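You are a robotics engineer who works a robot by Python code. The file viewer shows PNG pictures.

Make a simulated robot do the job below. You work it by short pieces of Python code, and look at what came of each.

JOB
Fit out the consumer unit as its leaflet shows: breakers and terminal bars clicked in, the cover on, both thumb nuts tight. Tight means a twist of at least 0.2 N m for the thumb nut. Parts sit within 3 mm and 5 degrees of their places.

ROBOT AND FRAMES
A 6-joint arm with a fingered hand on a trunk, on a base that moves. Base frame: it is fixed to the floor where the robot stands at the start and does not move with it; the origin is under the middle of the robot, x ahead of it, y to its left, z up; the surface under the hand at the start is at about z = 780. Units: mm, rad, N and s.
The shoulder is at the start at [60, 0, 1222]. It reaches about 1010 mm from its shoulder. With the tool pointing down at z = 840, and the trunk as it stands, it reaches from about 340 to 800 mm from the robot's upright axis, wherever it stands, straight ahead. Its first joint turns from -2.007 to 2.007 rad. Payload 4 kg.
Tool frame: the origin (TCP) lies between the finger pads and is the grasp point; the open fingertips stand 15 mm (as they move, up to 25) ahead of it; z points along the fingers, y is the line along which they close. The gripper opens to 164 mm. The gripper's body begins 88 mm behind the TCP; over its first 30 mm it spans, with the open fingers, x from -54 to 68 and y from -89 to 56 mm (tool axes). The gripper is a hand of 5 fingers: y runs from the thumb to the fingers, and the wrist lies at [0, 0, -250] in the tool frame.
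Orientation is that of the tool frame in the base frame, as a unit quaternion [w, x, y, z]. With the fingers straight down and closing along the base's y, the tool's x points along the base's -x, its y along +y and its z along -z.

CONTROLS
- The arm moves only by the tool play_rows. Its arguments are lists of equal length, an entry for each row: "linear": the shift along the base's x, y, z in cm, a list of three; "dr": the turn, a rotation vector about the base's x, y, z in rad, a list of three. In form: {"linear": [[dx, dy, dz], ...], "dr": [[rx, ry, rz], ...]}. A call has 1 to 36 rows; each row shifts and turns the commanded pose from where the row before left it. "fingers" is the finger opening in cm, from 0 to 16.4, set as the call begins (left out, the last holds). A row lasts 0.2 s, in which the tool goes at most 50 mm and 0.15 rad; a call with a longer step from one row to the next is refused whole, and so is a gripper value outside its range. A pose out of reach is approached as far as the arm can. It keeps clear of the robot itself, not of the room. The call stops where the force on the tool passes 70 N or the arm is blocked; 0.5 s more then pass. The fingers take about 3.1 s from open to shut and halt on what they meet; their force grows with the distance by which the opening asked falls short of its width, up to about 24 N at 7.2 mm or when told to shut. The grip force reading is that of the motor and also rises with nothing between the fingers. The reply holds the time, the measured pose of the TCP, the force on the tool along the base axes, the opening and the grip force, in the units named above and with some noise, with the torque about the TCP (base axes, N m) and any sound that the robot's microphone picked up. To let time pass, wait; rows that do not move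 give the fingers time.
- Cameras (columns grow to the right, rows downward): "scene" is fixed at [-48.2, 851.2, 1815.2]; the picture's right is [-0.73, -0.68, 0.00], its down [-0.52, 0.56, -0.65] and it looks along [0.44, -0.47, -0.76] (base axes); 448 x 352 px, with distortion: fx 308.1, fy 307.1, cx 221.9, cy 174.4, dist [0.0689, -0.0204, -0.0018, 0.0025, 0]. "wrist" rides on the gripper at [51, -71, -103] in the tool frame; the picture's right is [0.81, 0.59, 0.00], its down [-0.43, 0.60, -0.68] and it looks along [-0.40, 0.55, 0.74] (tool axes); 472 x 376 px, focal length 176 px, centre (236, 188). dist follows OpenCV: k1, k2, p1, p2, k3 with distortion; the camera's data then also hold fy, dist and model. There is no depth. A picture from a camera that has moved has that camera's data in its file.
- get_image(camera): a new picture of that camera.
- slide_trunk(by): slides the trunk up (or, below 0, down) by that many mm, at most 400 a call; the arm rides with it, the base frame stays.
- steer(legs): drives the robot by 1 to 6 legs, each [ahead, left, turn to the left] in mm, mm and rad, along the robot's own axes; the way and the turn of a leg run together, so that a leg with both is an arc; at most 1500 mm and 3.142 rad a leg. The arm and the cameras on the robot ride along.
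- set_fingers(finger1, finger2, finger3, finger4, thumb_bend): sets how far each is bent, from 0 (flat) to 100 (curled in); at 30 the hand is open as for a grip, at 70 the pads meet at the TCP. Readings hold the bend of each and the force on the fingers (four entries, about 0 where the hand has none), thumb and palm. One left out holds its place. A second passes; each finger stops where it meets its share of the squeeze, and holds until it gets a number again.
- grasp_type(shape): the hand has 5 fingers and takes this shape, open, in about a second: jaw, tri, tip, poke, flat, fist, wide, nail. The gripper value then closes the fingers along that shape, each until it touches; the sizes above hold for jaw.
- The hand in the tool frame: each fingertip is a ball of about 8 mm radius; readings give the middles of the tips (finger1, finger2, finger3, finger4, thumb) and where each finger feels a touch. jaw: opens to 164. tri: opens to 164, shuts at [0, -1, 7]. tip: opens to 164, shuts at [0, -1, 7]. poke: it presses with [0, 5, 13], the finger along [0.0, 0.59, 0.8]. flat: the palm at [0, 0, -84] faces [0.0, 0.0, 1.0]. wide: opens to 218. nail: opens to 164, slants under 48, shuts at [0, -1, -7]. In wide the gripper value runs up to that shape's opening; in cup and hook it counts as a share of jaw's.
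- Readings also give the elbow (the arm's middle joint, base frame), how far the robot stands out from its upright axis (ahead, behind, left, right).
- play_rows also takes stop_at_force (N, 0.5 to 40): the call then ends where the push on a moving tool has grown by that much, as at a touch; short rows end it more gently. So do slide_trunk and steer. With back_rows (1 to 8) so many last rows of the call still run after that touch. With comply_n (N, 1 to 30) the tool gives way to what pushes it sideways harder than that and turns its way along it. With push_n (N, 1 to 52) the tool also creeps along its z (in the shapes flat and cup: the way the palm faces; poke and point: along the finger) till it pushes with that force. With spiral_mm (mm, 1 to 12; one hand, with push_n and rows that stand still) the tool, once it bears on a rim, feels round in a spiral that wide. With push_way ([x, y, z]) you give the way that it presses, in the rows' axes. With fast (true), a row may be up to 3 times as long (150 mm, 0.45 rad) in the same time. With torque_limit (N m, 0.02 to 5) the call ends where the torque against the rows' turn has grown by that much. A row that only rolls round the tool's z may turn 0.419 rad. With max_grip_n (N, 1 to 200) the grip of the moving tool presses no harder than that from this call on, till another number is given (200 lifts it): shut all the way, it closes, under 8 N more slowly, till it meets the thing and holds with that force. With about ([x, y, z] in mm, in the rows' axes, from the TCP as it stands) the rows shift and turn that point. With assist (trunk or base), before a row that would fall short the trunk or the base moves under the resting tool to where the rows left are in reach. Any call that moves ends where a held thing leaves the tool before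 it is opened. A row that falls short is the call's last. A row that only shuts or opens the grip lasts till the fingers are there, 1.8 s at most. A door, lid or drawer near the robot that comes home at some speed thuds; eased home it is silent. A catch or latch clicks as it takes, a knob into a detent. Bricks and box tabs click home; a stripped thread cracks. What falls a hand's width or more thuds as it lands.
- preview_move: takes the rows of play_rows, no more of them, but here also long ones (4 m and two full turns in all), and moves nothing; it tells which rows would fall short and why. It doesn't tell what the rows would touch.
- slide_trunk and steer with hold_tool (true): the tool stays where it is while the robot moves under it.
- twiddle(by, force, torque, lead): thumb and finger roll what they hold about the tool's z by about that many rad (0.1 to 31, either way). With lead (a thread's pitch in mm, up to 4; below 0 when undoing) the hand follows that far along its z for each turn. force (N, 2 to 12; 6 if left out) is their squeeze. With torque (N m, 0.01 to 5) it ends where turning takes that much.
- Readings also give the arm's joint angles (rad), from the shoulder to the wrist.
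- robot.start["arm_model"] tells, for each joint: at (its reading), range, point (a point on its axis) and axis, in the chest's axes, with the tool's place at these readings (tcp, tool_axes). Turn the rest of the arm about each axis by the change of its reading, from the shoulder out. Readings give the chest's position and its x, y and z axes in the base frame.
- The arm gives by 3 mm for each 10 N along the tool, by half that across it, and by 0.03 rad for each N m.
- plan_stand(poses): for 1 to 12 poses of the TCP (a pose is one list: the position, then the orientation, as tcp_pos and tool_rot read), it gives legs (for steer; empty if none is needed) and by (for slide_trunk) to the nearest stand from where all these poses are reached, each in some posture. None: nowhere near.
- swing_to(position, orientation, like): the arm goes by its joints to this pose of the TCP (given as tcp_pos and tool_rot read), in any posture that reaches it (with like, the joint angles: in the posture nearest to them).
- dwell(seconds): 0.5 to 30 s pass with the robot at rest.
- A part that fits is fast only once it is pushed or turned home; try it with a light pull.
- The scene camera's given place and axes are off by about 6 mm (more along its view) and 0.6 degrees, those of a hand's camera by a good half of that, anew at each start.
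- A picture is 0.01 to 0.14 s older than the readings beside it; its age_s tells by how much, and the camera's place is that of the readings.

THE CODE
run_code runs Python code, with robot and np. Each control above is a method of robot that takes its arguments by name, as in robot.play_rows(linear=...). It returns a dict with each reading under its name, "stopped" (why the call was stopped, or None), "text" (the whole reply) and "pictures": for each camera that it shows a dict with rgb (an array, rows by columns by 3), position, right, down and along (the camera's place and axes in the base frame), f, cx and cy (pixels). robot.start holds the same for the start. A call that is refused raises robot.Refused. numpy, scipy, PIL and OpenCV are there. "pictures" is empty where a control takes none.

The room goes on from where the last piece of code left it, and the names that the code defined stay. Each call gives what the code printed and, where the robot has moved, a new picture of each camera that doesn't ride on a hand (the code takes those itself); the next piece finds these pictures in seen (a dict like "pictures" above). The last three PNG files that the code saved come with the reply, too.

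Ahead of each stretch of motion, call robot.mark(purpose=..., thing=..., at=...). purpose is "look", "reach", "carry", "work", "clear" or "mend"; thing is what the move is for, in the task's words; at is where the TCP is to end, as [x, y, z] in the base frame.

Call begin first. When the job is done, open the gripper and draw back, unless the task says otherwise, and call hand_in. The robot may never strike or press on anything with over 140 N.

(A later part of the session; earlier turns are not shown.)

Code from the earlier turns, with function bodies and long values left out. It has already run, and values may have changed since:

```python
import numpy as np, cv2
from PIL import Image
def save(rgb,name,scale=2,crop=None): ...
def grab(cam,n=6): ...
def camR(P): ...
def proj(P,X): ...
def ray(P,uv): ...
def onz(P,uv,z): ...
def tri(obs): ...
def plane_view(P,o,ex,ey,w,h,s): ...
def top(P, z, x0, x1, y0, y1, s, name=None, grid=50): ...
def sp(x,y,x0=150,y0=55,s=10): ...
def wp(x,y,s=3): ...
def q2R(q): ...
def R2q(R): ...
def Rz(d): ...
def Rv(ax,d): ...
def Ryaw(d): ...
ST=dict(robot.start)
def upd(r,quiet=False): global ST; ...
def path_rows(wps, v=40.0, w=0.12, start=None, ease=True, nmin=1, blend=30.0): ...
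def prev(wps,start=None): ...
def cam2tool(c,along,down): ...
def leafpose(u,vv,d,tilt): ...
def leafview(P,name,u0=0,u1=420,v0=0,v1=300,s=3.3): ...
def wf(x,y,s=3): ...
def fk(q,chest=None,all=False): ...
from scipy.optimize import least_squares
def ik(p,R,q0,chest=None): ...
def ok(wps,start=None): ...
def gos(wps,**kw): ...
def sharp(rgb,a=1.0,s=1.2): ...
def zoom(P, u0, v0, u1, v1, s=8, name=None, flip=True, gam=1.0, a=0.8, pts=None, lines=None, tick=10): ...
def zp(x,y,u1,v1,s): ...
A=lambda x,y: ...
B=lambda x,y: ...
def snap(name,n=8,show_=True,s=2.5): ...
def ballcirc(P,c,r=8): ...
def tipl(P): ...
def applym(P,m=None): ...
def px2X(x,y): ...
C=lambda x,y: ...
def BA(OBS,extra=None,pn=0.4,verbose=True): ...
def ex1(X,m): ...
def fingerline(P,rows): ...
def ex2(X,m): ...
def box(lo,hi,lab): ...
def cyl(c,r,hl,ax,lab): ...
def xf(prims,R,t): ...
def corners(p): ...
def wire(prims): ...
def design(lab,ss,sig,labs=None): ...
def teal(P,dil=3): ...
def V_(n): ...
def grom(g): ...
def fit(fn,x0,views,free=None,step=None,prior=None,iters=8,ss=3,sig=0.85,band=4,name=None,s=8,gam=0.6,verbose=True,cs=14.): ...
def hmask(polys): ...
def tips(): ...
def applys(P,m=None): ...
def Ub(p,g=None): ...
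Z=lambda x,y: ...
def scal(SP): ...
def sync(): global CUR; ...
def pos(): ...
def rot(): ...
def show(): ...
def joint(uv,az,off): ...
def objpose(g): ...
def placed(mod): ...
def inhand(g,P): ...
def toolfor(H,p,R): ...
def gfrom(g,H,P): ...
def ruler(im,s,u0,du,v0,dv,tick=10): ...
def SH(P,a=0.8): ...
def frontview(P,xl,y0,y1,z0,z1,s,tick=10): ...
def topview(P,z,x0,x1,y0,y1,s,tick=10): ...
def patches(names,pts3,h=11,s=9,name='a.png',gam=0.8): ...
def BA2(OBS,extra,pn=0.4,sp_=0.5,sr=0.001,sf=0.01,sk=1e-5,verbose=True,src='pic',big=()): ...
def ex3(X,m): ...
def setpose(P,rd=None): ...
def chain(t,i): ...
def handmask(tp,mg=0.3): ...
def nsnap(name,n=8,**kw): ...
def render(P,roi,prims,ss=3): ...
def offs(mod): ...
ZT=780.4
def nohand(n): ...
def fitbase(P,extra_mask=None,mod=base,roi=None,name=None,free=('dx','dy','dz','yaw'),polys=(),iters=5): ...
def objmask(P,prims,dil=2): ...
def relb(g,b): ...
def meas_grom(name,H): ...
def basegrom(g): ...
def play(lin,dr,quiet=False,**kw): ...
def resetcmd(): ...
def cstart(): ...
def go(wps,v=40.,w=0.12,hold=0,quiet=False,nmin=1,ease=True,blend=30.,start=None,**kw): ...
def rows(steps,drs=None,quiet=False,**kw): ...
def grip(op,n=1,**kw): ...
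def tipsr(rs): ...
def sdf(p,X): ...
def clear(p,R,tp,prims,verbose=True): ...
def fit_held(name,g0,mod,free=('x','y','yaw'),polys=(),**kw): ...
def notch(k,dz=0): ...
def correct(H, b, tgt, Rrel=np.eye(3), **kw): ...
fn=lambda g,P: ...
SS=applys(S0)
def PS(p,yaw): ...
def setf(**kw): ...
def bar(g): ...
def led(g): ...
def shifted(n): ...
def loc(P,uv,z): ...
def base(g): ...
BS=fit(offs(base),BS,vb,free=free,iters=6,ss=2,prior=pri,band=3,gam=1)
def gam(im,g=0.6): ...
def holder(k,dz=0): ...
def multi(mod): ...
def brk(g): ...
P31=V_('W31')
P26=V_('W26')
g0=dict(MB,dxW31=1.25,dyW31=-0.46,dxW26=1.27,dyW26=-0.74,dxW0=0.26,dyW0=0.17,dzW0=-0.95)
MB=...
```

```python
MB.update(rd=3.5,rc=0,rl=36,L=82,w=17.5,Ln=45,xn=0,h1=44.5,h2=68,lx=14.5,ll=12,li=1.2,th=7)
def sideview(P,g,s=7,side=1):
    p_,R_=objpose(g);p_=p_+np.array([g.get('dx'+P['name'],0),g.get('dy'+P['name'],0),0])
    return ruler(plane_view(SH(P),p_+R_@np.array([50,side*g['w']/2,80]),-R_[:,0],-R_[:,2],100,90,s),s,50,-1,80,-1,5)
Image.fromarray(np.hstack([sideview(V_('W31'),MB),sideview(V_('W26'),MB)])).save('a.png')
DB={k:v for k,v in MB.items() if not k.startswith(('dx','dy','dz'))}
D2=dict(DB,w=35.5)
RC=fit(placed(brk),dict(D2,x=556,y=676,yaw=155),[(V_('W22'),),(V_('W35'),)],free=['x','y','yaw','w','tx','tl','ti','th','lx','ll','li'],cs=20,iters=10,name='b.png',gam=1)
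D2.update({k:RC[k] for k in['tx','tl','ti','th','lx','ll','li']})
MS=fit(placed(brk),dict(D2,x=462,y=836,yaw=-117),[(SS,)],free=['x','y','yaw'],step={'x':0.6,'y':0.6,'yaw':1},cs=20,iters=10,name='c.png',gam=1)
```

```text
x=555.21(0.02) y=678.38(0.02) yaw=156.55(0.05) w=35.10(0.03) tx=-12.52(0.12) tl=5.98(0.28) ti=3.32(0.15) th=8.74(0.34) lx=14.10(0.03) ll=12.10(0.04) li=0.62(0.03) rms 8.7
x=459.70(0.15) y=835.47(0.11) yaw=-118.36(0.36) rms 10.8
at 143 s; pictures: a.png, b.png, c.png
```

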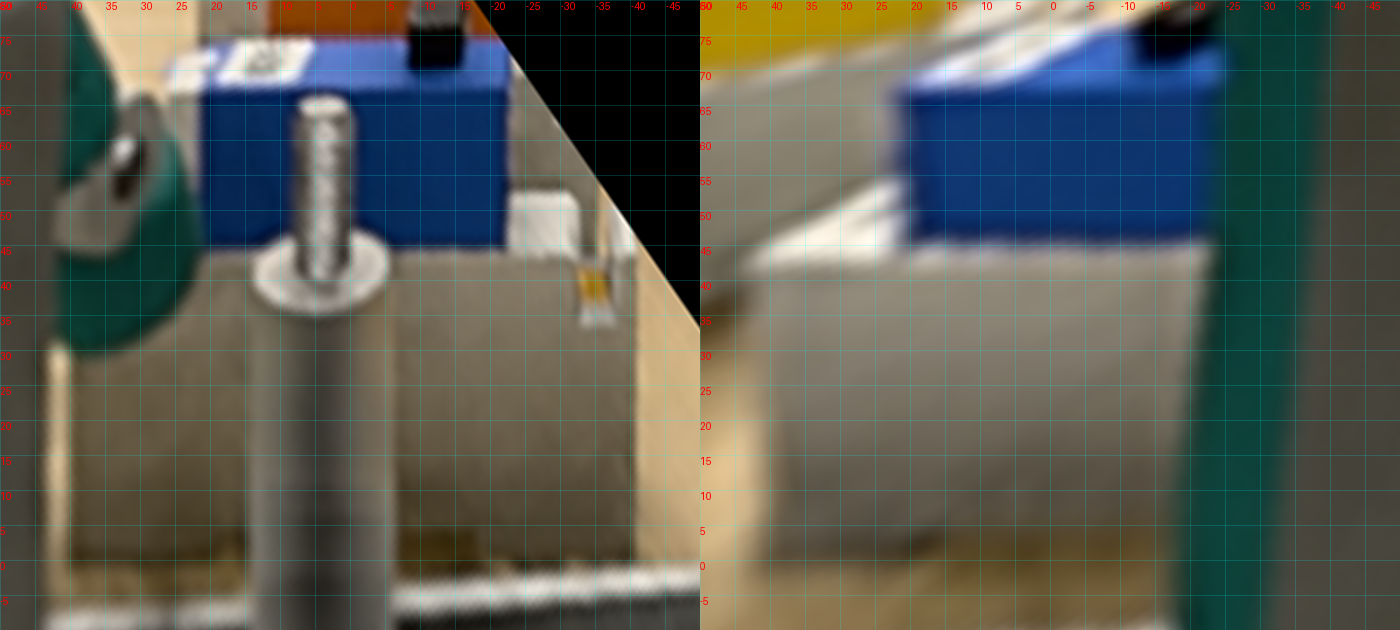

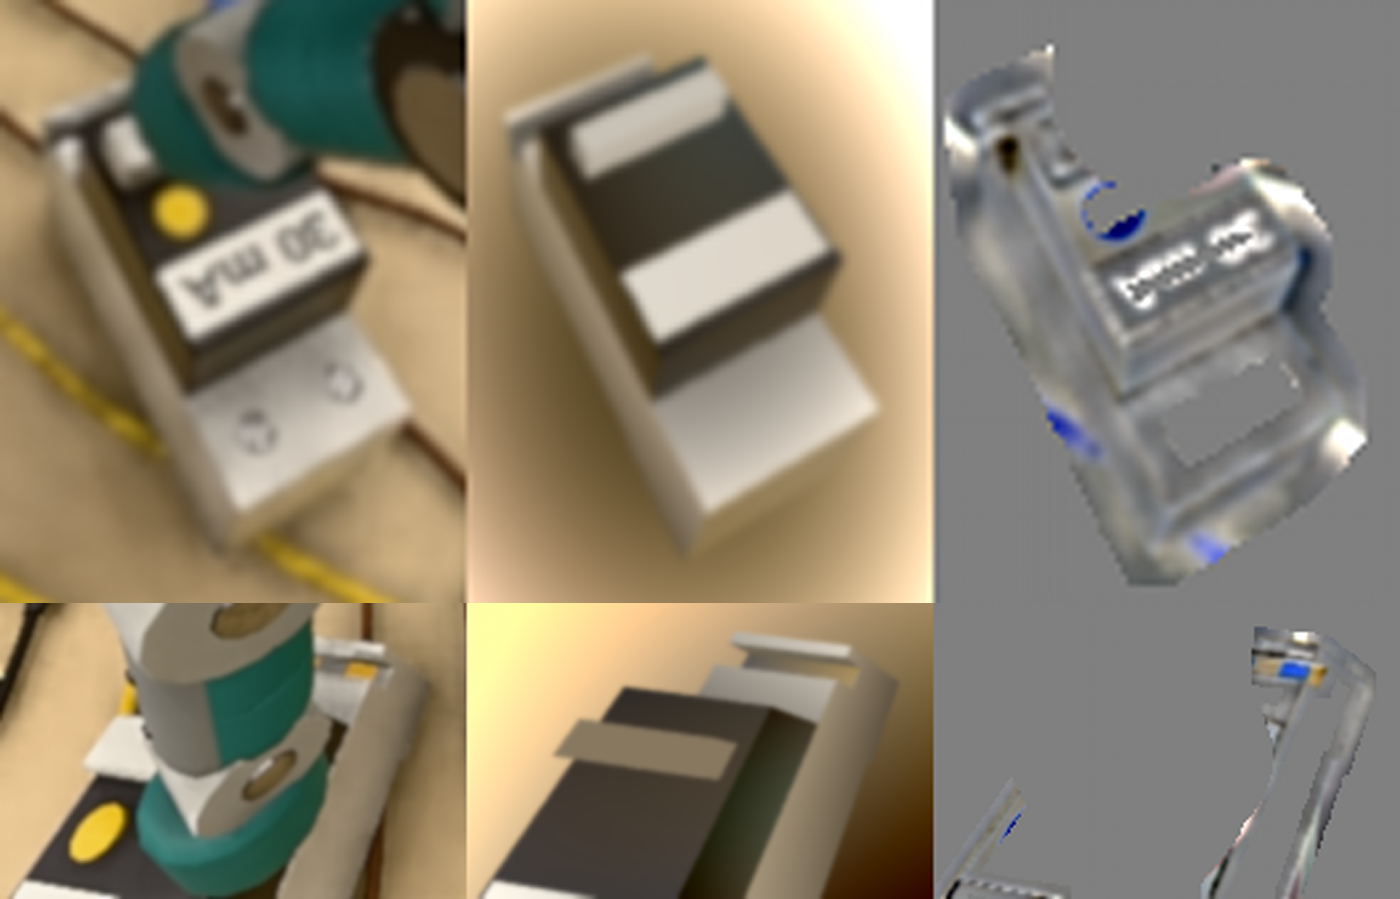

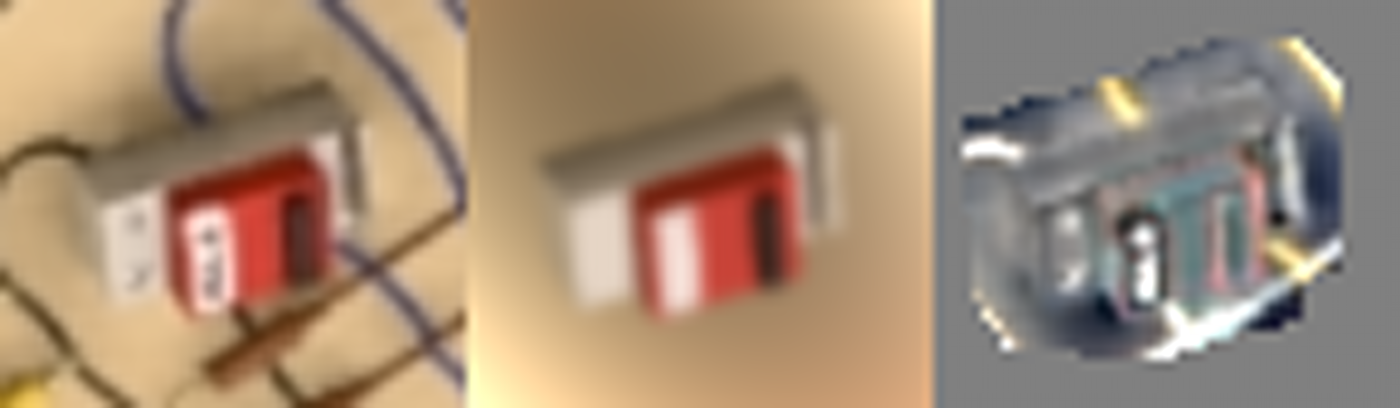

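```python
DB.update(rd=4.5,L=82,s0=3,s1=8.3,sd=10.5,Ln=44.8);D2.update(rd=4.5,L=82,s0=3,s1=8.3,sd=10.5,Ln=44.8)
HN=(np.array([-9.1,-3.0,64.5]),np.array([[-0.309,0.951,0],[0.951,0.309,0],[0,0,-1.]]))
PRE=tipsr([118,118,38.4,118,38.4])
pg,Rg=toolfor(HN,[MS['x'],MS['y'],ZT],Rz(MS['yaw']))
clear(pg,Rg,PRE,placed(brk)(RC,None));clear(pg,Rg,PRE,placed(brk)(MS,None))
p,R=sync()
robot.mark(purpose='clear',thing='blue terminal bar',at=(p+[0,0,85]).tolist())
setf(thumb_bend=58,finger2=62,finger3=62)
go([(p+[0,0,85],None)],v=30,quiet=True)
robot.mark(purpose='reach',thing='main switch',at=pg.tolist())
setf(finger1=0,finger2=0,finger3=55,finger4=0,thumb_bend=57)
gos([([540,400,925],Ryaw(-130)),(pg+[0,-20,70],Rg),(pg+[0,0,45],Rg)],v=45,w=0.13,blend=50);tips()
P=nsnap('W41',s=3)
```

```text
f1 136.7(lab2 link1) | f2 23.4(lab2 link0) | f3 118.6(lab1 link0) | f4 200.1(lab1 link2) | th 158.0(lab1 link0)
f1 70.3(lab3 link2) | f2 71.0(lab2 link1) | f3 5.4(lab1 link0) | f4 61.6(lab3 link1) | th 5.5(lab1 link0)
t 143.9 pos [598.9   4.3 822.7] rd [599.3, 4.3, 822.5] yaw -86.1 z [ 0.081 -0.005 -0.997] F [0.1, -0.4, -0.1] M [0.03, 0.0, -0.01] open 74.3 grip 0.0  
   > mean force: [0.24, -0.35, -1.27]
tips [[89.0, -28.6, 5.4], [13.9, 18.9, 6.3], [-13.4, 19.6, 6.9], [-113.4, -37.4, -11.6], [0.4, -27.1, 5.7]] bend [27.0, 62.0, 62.0, 0.0, 60.0] ff [0.1, 0.0, 0.0, 0.0, 0.0, 0.0]
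t 146.6 pos [598.7   4.2 906.8] rd [598.3, 3.6, 907.2] yaw -86.0 z [ 0.081 -0.005 -0.997] F [0.1, -0.2, 1.6] M [-0.02, -0.01, -0.02] open 91.5 grip 0.0  
   > mean force: [-0.15, 0.1, -0.14]
tips [[106.5, -34.1, -4.8], [30.4, 41.3, 12.5], [-21.7, 30.0, 6.3], [-111.6, -37.0, -10.6], [0.6, -36.1, 7.4]] bend [12.0, 48.0, 56.0, 0.0, 56.0] ff [0.0, 0.1, 0.1, 0.0, 0.1, 0.0]
t 152.0 pos [468.7 831.7 889.9] rd [468.8, 831.9, 889.5] yaw 169.9 z [-0.007 -0.001 -1.   ] F [-0.5, 0.9, 0.2] M [-0.04, 0.01, 0.01] open 97.0 grip 0.0  
tips [[111.2, -35.8, -9.8], [69.3, 95.7, -11.9], [-22.9, 31.0, 6.6], [-110.8, -36.2, -9.7], [0.6, -36.1, 7.4]] bend [6.0, 0.0, 55.0, 9.0, 56.0] ff [0.1, 0.1, 0.0, 0.1, 0.0, 0.0]
at 152 s; pictures: scene, w.png
```

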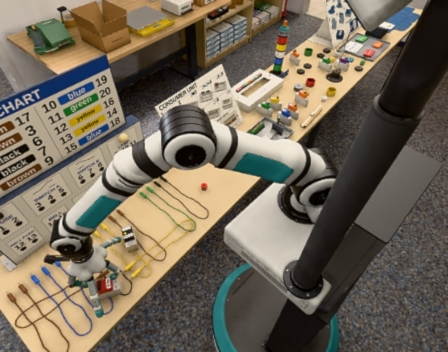

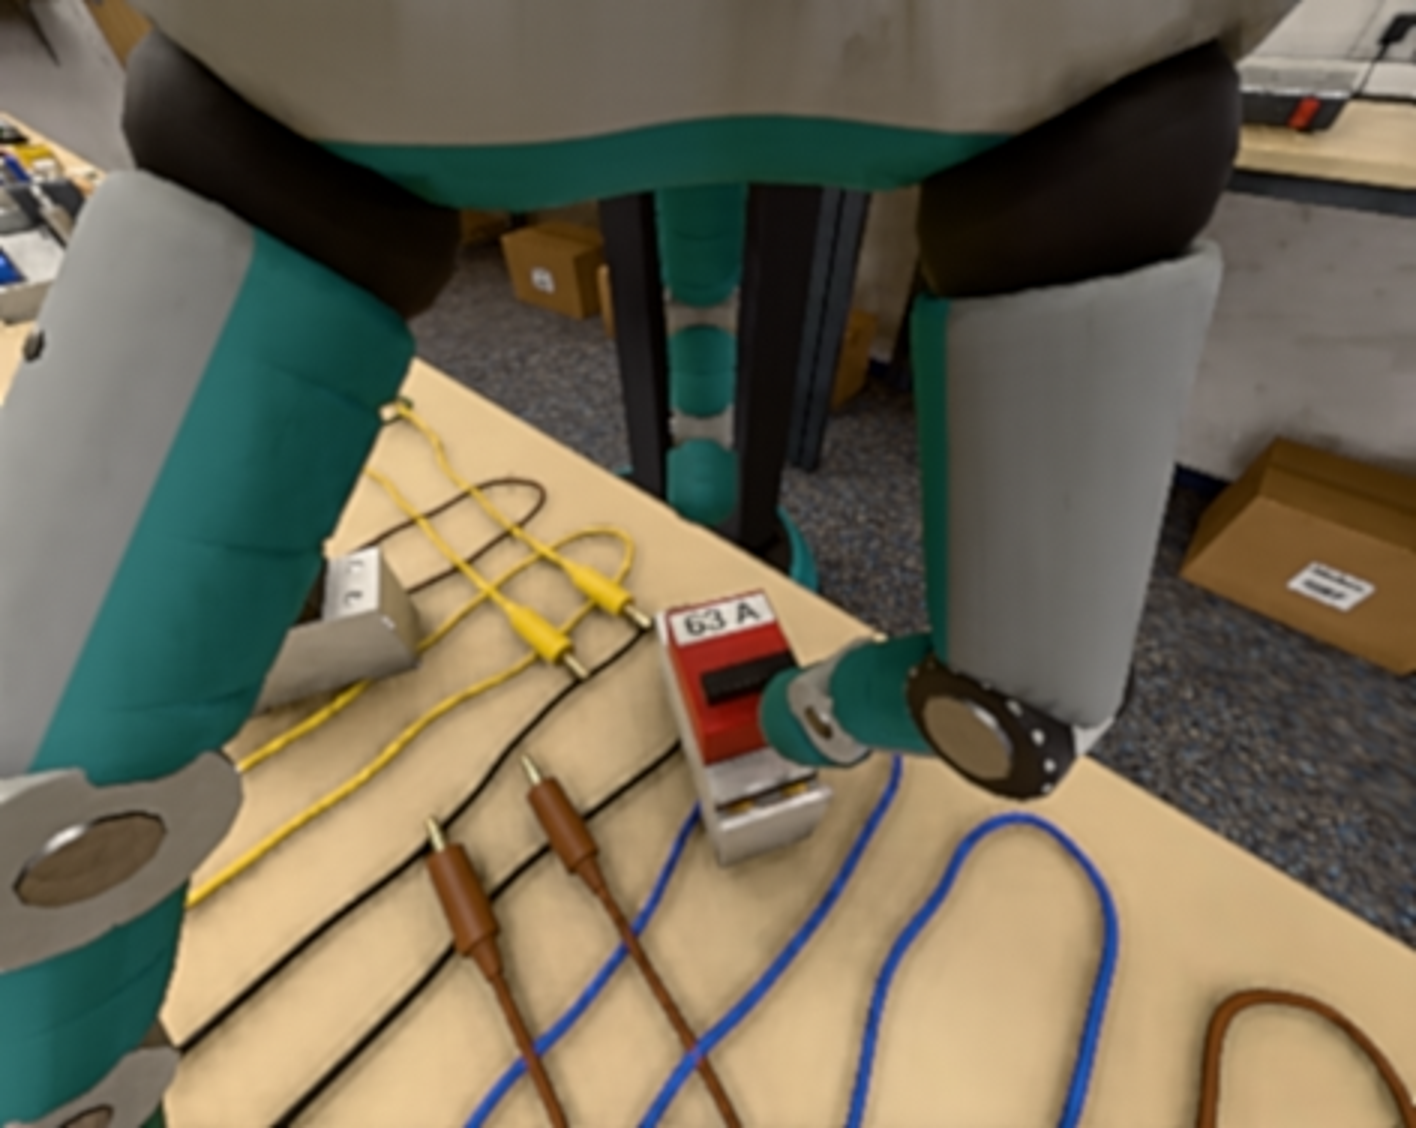

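```python
MS=fit(placed(brk),MS,[(P,)],free=['x','y','yaw','tx','tl','th','ti'],prior={'th':1},cs=20,iters=9,name='b.png',gam=1)
pg,Rg=toolfor(HN,[MS['x'],MS['y'],ZT],Rz(MS['yaw']))
print(pg-pos());clear(pg,Rg,np.array(ST['fingertips']),placed(brk)(MS,None))
go([(pg+[0,0,32],Rg),(pg,Rg)],v=10,stop_at_force=4,blend=8)
P=nsnap('W42',s=3)
g=fit(placed(brk),MS,[(P,)],free=['x','y','yaw'],cs=20,name='a.png',gam=1);print(inhand(g,P)[0])
```

```text
x=458.42(0.05) y=836.38(0.04) yaw=-118.09(0.10) tx=-12.15(0.28) tl=10.97(0.22) th=9.39(0.54) ti=3.92(0.26) rms 10.3
[ -1.81481754   0.16246684 -44.99589185]
f1 69.3(lab3 link2) | f2 71.0(lab2 link1) | f3 5.4(lab1 link0) | f4 61.0(lab3 link1) | th 4.0(lab2 link0)
t 154.4 pos [468.4 832.  844.2] rd [468.2, 832.7, 845.1] yaw 170.0 z [-0.002  0.004 -1.   ] F [-0.2, 0.3, 0.7] M [0.04, 0.01, -0.03] open 97.0 grip 0.0  
x=459.31(0.03) y=836.16(0.04) yaw=-119.32(0.09) rms 9.7
[-9.58130066 -2.31074903 63.82424978]
at 154 s; pictures: scene, b.png, w.png, a.png
```

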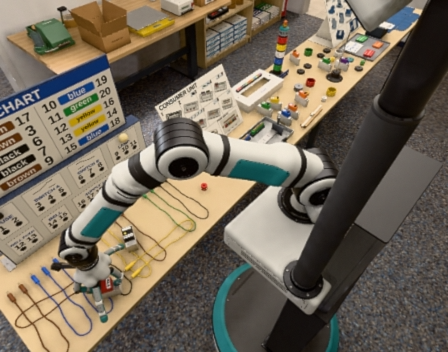

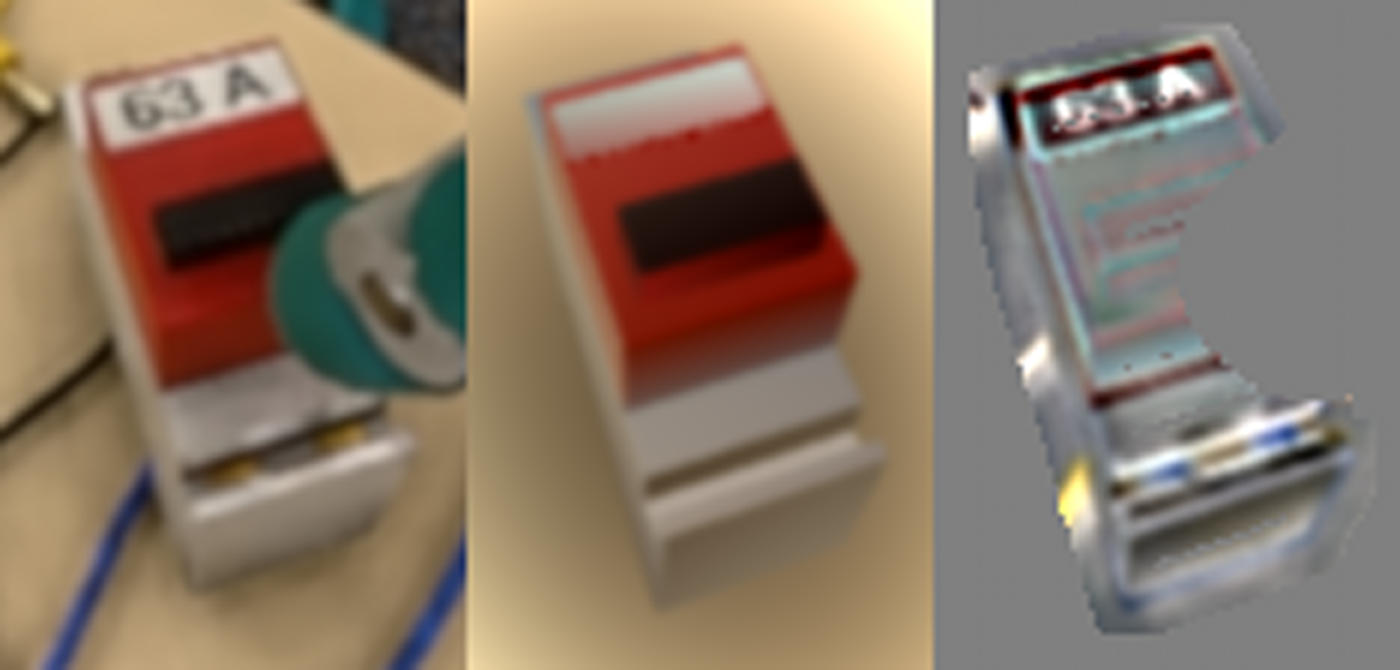

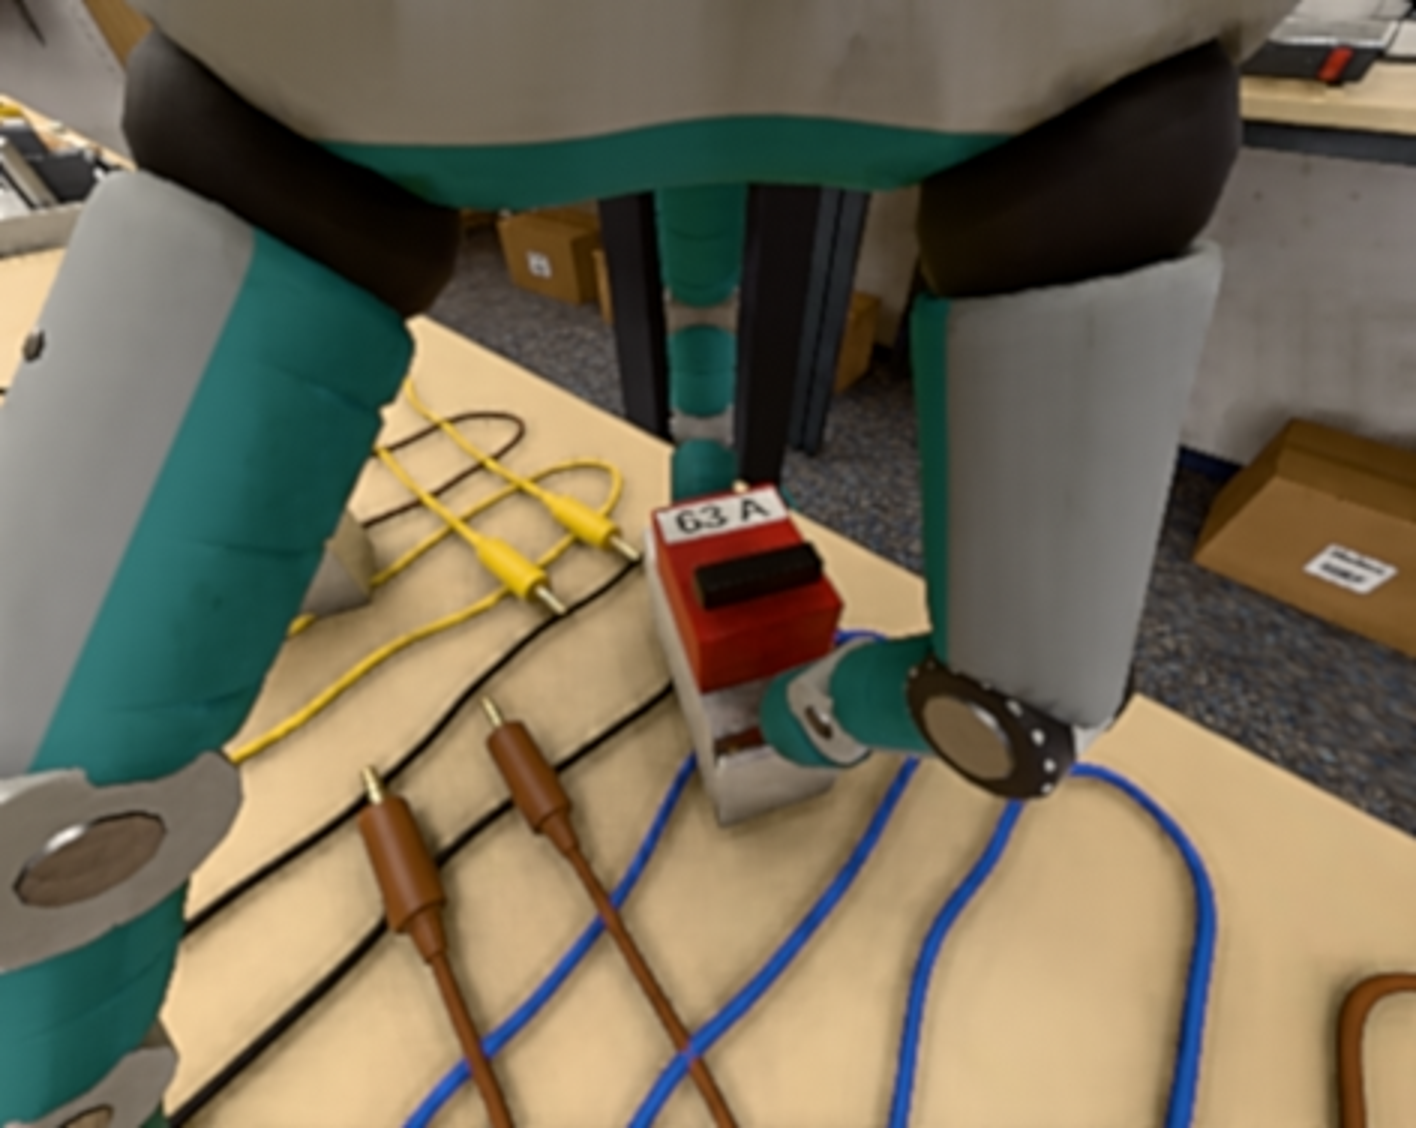

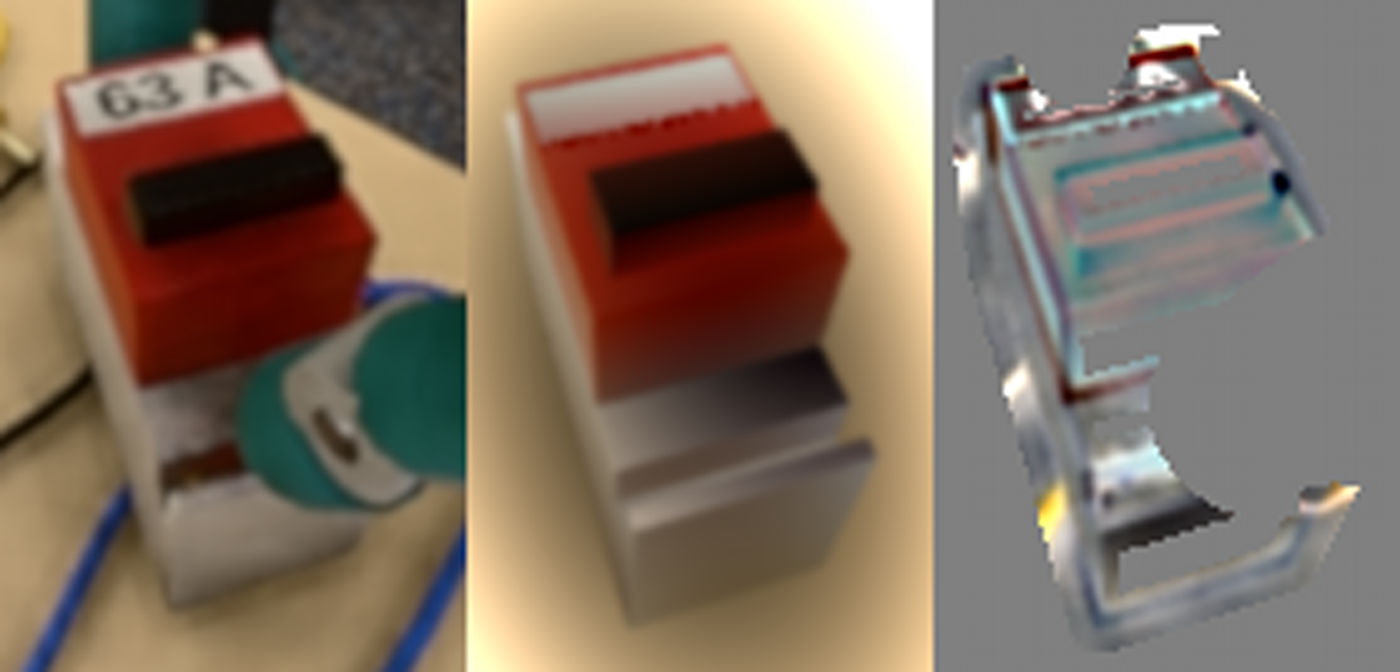

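```python
P=nsnap('W43')
print(ST['text'])
zoom(P,130,100,370,330,s=5,name='a.png',lines=wire(placed(brk)(g,P)),gam=0.7)
zoom(P,130,100,370,330,s=5,name='b.png',gam=0.7)
```

```text
time_s: 154.4
tcp_pos: [468.2, 832.7, 845.1]
tool_rot: [0.0, 0.996, -0.088, 0.0]
wrist_force: [-0.2, 0.3, 0.7]
moment: [0.04, 0.01, -0.03]
opening: 97.0
grip_force: 0.0
shape: fingers
bend: [6.0, 0.0, 55.0, 9.0, 56.0]
finger forces: [0.0, 0.0, 0.0, 0.1, 0.0, 0.1]
fingertips: [[111.2, -35.8, -9.8], [69.3, 95.7, -11.9], [-22.9, 31.0, 6.6], [-110.8, -36.2, -9.7], [0.6, -36.1, 7.4]]
joint angles: [-0.962, 0.995, 0.0, 1.449, 0.005, 0.693, 2.704]
elbow: [300.9, 591.6, 1381.0]
joints allow a turn about the tool's z of: [0.175, -5.585]
trunk travel left (down, up): [-750.0, 240.0]
robot x, y, heading: [58.2, 329.6, -0.001]
stands out: [536.0, 323.0, 587.0, 308.0]
chest position: [60.1, 334.0, 1220.9]
chest axes: [[1.0, -0.0001, -0.0011], [0.0001, 1.0, -0.003], [0.0011, 0.003, 1.0]]
at 154 s; pictures: w.png, a.png, b.png
```

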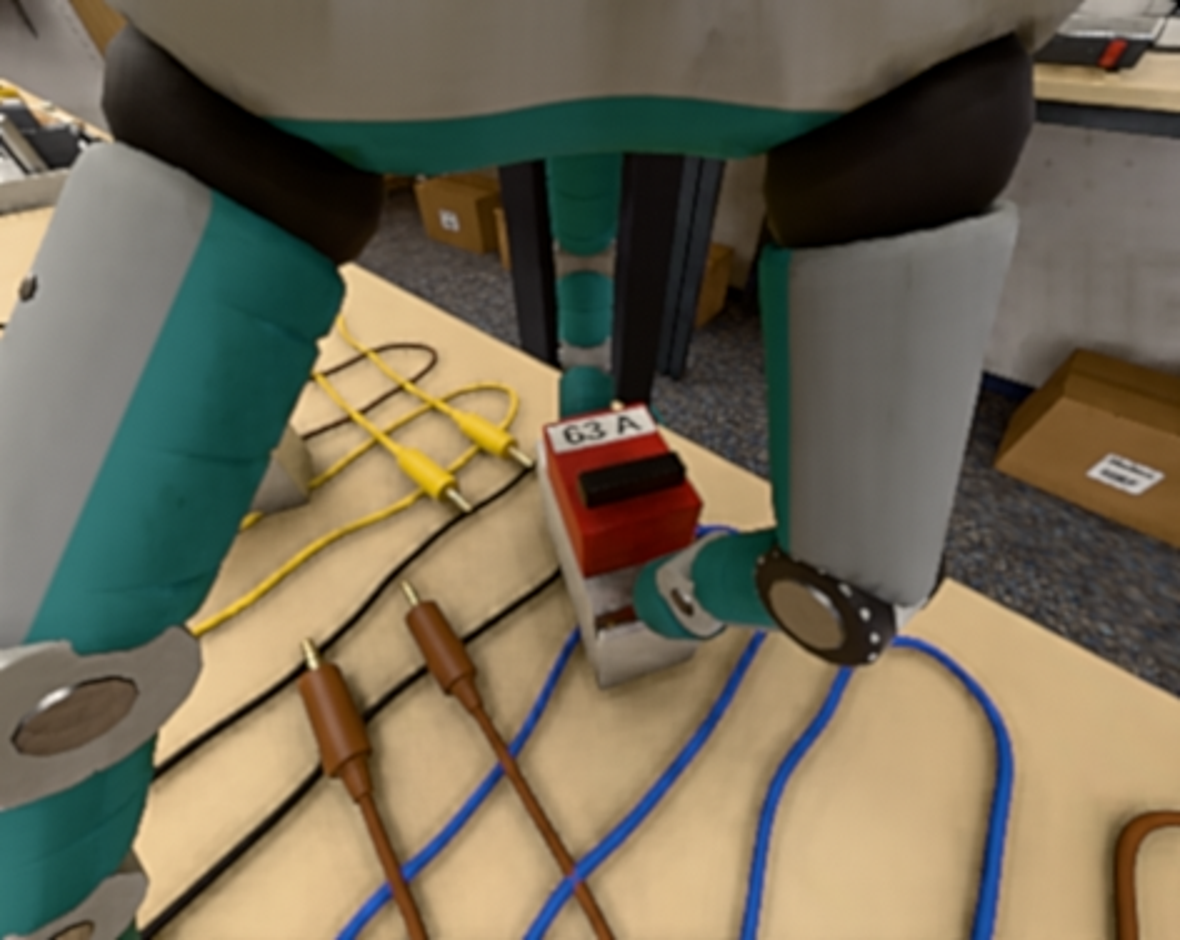

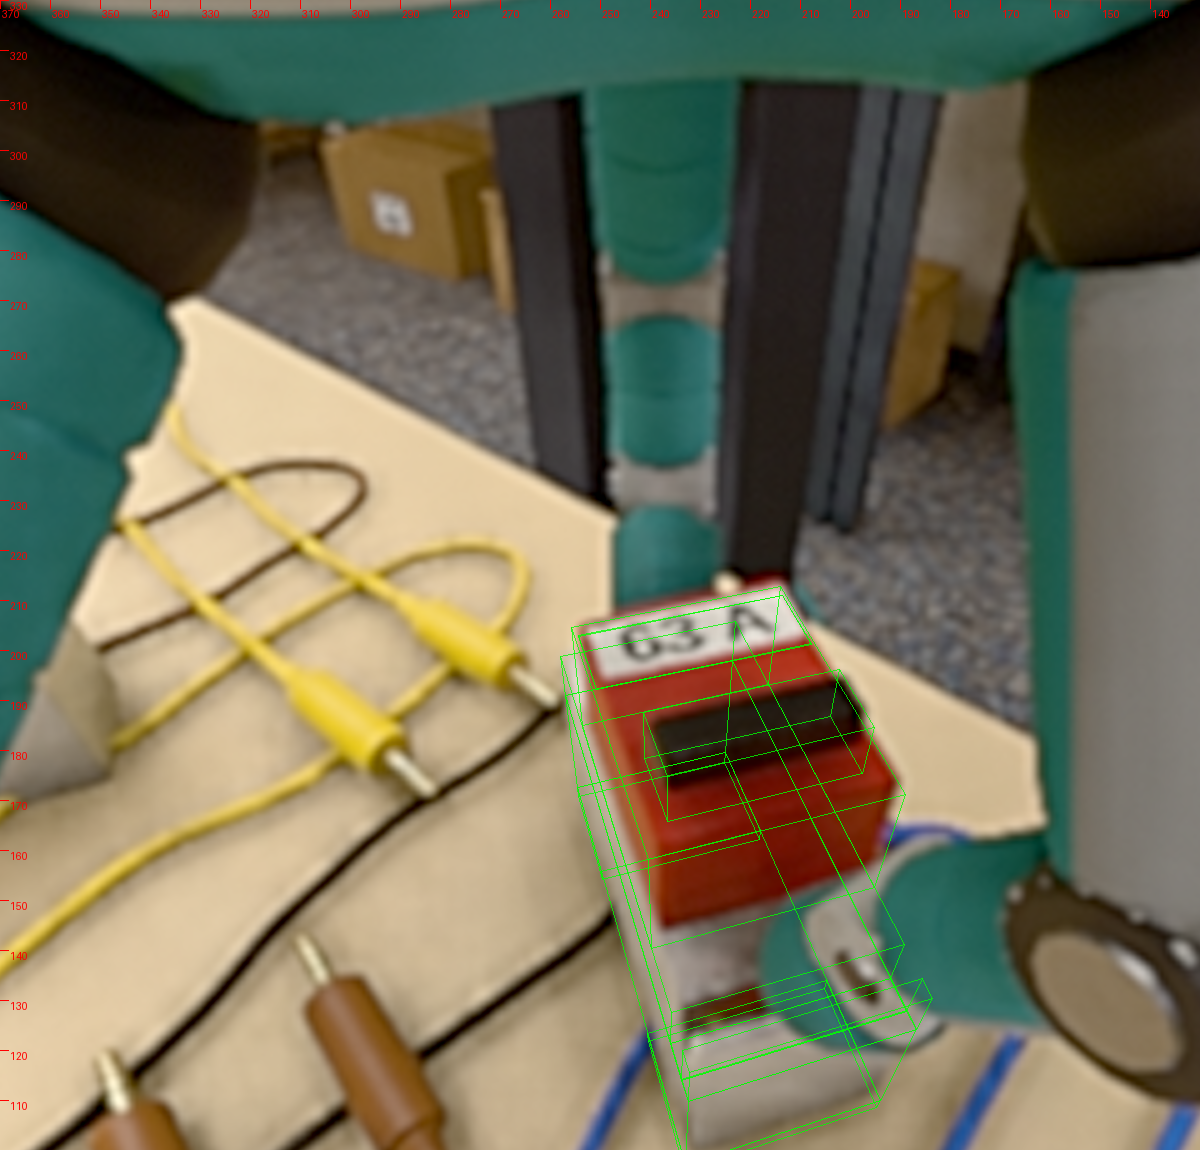

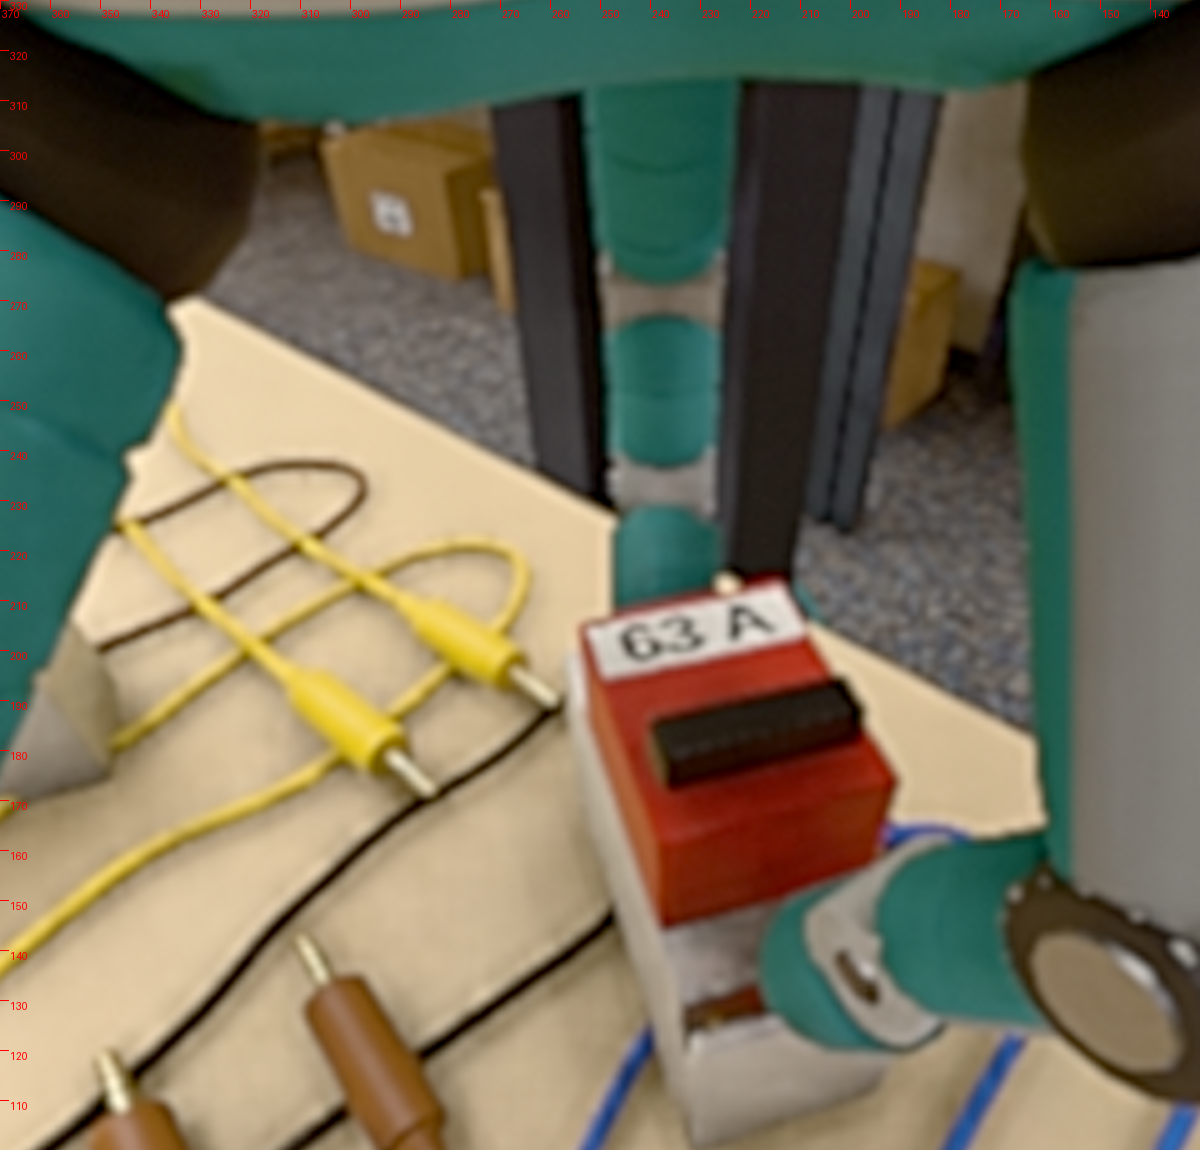

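```python
for n in ['W39','W40','W41','W42','W43']:
    Pn=V_(n);print(n,Pn['pt'].round(1),proj(Pn,np.array([g['x'],g['y'],820])).round(0))
P1=V_('W41');q=proj(P1,np.array([g['x'],g['y'],820]))
zoom(P1,q[0]-55,q[1]-50,q[0]+55,q[1]+50,s=10,name='a.png',gam=0.7)
print(q[0]-55,q[1]-50,q[0]+55,q[1]+50)
zoom(P1,q[0]-55,q[1]-50,q[0]+55,q[1]+50,s=10,name='b.png',gam=0.7,lines=wire(placed(brk)(g,P)))
```

```text
W39 [599.2   5.7 832.1] [ 1.10730624e+08 -7.44169350e+07]
W40 [598.3   4.4 819.8] [ 1.10902938e+08 -7.28228650e+07]
W41 [468.7 831.7 889.9] [228. 140.]
W42 [468.4 832.  844.2] [227. 166.]
W43 [468.4 832.  844.2] [227. 166.]
173.15612387456838 90.2550041803708 283.1561238745684 190.2550041803708
at 154 s; pictures: a.png, b.png
```

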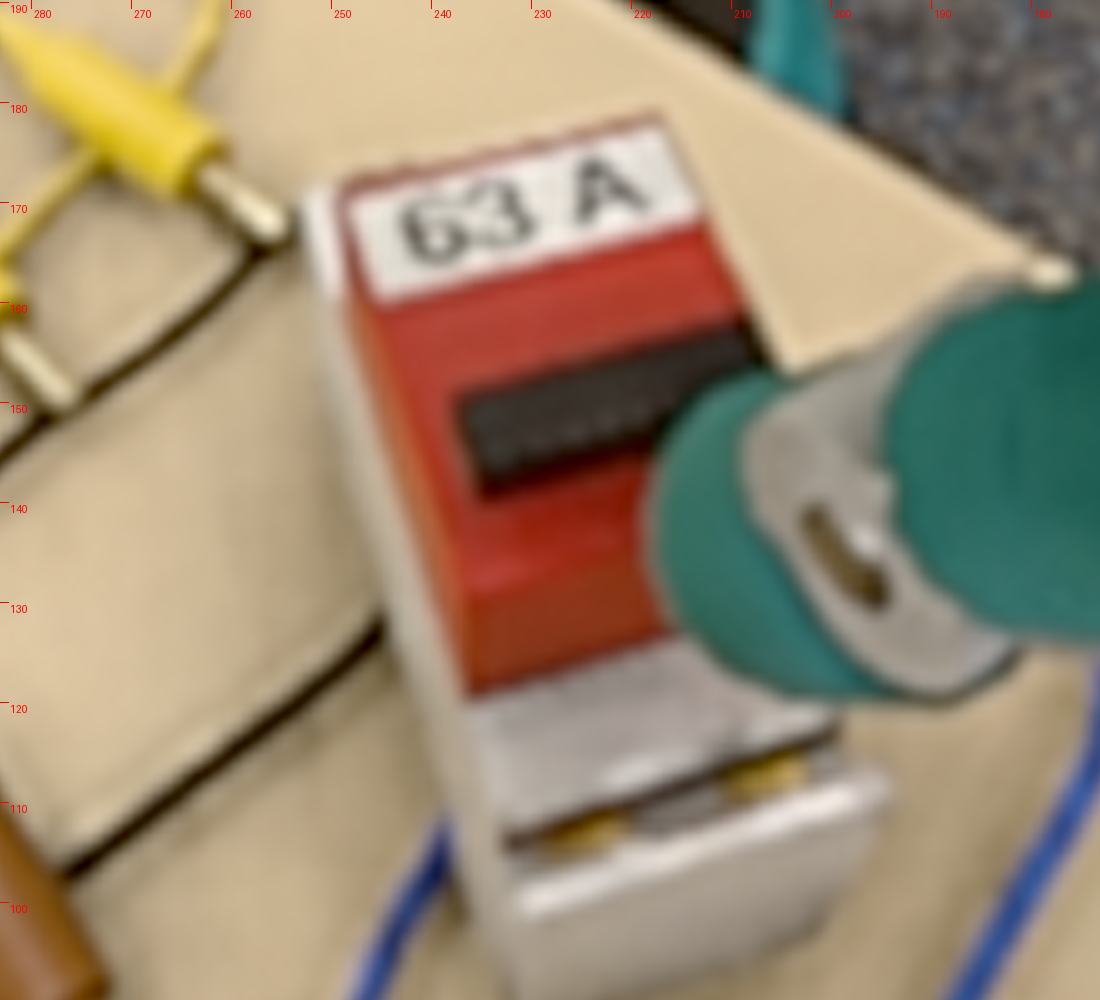

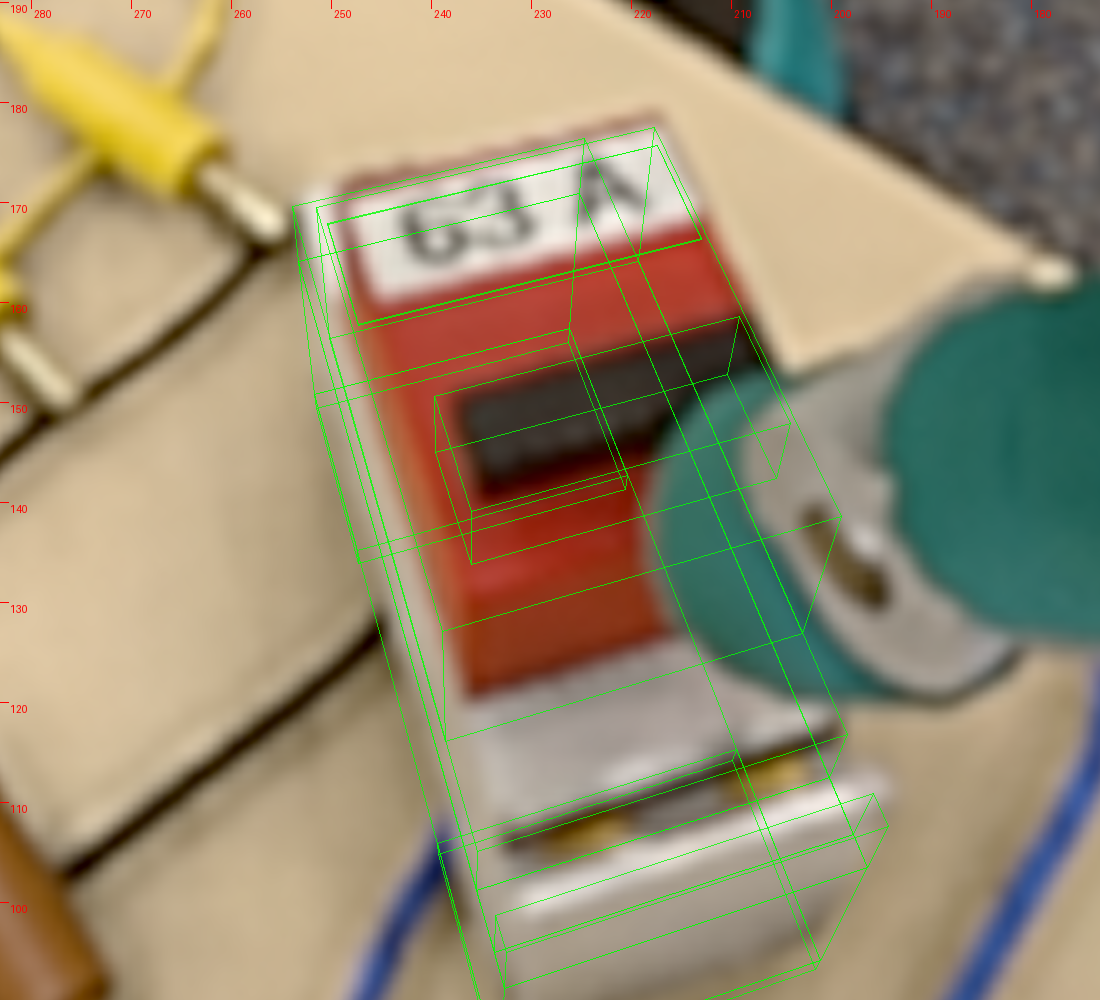

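```python
def brk(g):
    L,w,h1,h2,Ln,xn=g['L']/2,g['w']/2,g['h1'],g['h2'],g['Ln']/2,g['xn'];wn=w-g.get('ni',0)
    s0,s1,sd=-L+g['s0'],-L+g['s1'],g['sd'];r0,r1,rd=g['rc']-g['rl']/2,g['rc']+g['rl']/2,g['rd']
    P=[box([-L,-w,rd],[L,w,h1-sd],1),box([s1,-w,h1-sd],[L,w,h1],1),box([-L,-w,h1-sd],[s0,w,h1],1),box([-L,-w,0],[r0,w,rd],1),box([r1,-w,0],[L,w,rd],1),
       box([xn-Ln,-wn,h1],[xn+Ln,wn,h2],2),box([g['tx']-g['tl']/2,-w+g['ti'],h2],[g['tx']+g['tl']/2,w-g['ti'],h2+g['th']],3),box([g['lx']-g['ll']/2,-w+g['li'],h2],[g['lx']+g['ll']/2,w-g['li'],h2+0.1],4),
       box([s0,-w+0.01,h1-sd],[s1,w-0.01,h1-sd+0.05],5)]
    return P
obs=[('W43','NBL',(254.2,205.6)),('W43','NBR',(212.6,214.6)),('W43','NFR',(190.6,174.6)),('W43','NFL',(239.6,162.4)),('W43','NFLb',(237.6,144.4)),('W43','SFL',(232.4,120)),('W43','BFL',(230.6,100.8)),
('W41','NBL',(249.7,172.05)),('W41','NBR',(217.2,179.25)),('W41','NFL',(236.4,130.75)),('W41','NFLb',(236.4,120.45)),('W41','SFL',(231.4,98.45)),('W41','SFR',(194,111.05)),('W41','SBL',(253.2,171.05))]
def res_(x):
    X,Y,yw,L,w,wn,h1,h2,Ln,xn,dx,dy,dz=x
    pts=dict(NBL=[xn+Ln/2,wn/2,h2],NBR=[xn+Ln/2,-wn/2,h2],NFR=[xn-Ln/2,-wn/2,h2],NFL=[xn-Ln/2,wn/2,h2],NFLb=[xn-Ln/2,wn/2,h1],SFL=[-L/2,w/2,h1],SFR=[-L/2,-w/2,h1],BFL=[-L/2,w/2,0],SBL=[L/2,w/2,h1])
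    r=[]
    for v,n,uv in obs:
        p=Rz(yw)@np.array(pts[n])+[X,Y,780.4]+(np.array([dx,dy,dz]) if v=='W41' else 0)
        r+=list(proj(V_(v),p)-uv)
    return np.array(r+[dx/1.5,dy/1.5,dz/1.5])
s_=least_squares(res_,[459.3,836.2,-119.3,82,35.5,34,44.5,68,45,0,0,0,0]);print(s_.x.round(2),s_.fun.round(1))
X,Y,yw,L,w,wn,h1,h2,Ln,xn,dx,dy,dz=s_.x
g2=dict(g,x=X,y=Y,yaw=yw,L=L,w=w,ni=(w-wn)/2,h1=h1,h2=h2,Ln=Ln,xn=xn,dxW41=dx,dyW41=dy,dzW41=dz,tl=6,th=6,tx=-7,ti=4,lx=14,ll=11,li=1.5,rd=4.5)
g2=fit(offs(brk),g2,[(V_('W43'),None),(V_('W41'),None)],free=['x','y','yaw','L','w','ni','h1','h2','Ln','xn','s0','s1','tx','tl','ti','th','lx','ll','li','dxW41','dyW41','dzW41'],prior={'dxW41':(0,0.5),'dyW41':(0,0.5),'dzW41':(0,0.5)},iters=10,name='a.png')
```

```text
[ 4.5559e+02  8.3376e+02 -1.1924e+02  8.2740e+01  3.6150e+01  3.5150e+01
  4.1810e+01  6.5760e+01  4.4690e+01  2.4000e-01 -2.5000e-01  4.7000e-01
 -4.0000e-02] [-0.3  0.6  1.2 -0.6 -0.6  0.  -0.9  0.1  0.8  0.  -1.2 -0.2  1.7  0.1
 -0.  -0.5 -0.1  0.   0.7  0.5  0.6 -0.5 -0.1  0.3 -0.4  0.  -0.5  0.1
 -0.2  0.3 -0. ]
x=453.79(0.08) y=832.58(0.08) yaw=-118.80(0.07) L=83.27(0.20) w=36.14(0.12) ni=-0.23(0.06) h1=37.92(0.22) h2=61.13(0.13) Ln=47.46(0.18) xn=1.13(0.12) s0=2.83(0.11) s1=11.28(0.11) tx=-12.62(0.13) tl=2.41(0.15) ti=4.11(0.10) th=16.26(0.15) lx=16.95(0.12) ll=13.56(0.10) li=0.26(0.08) dxW41=0.41(0.09) dyW41=0.96(0.08) dzW41=-0.21(0.16) rms 6.9
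at 154 s; pictures: a.png
```

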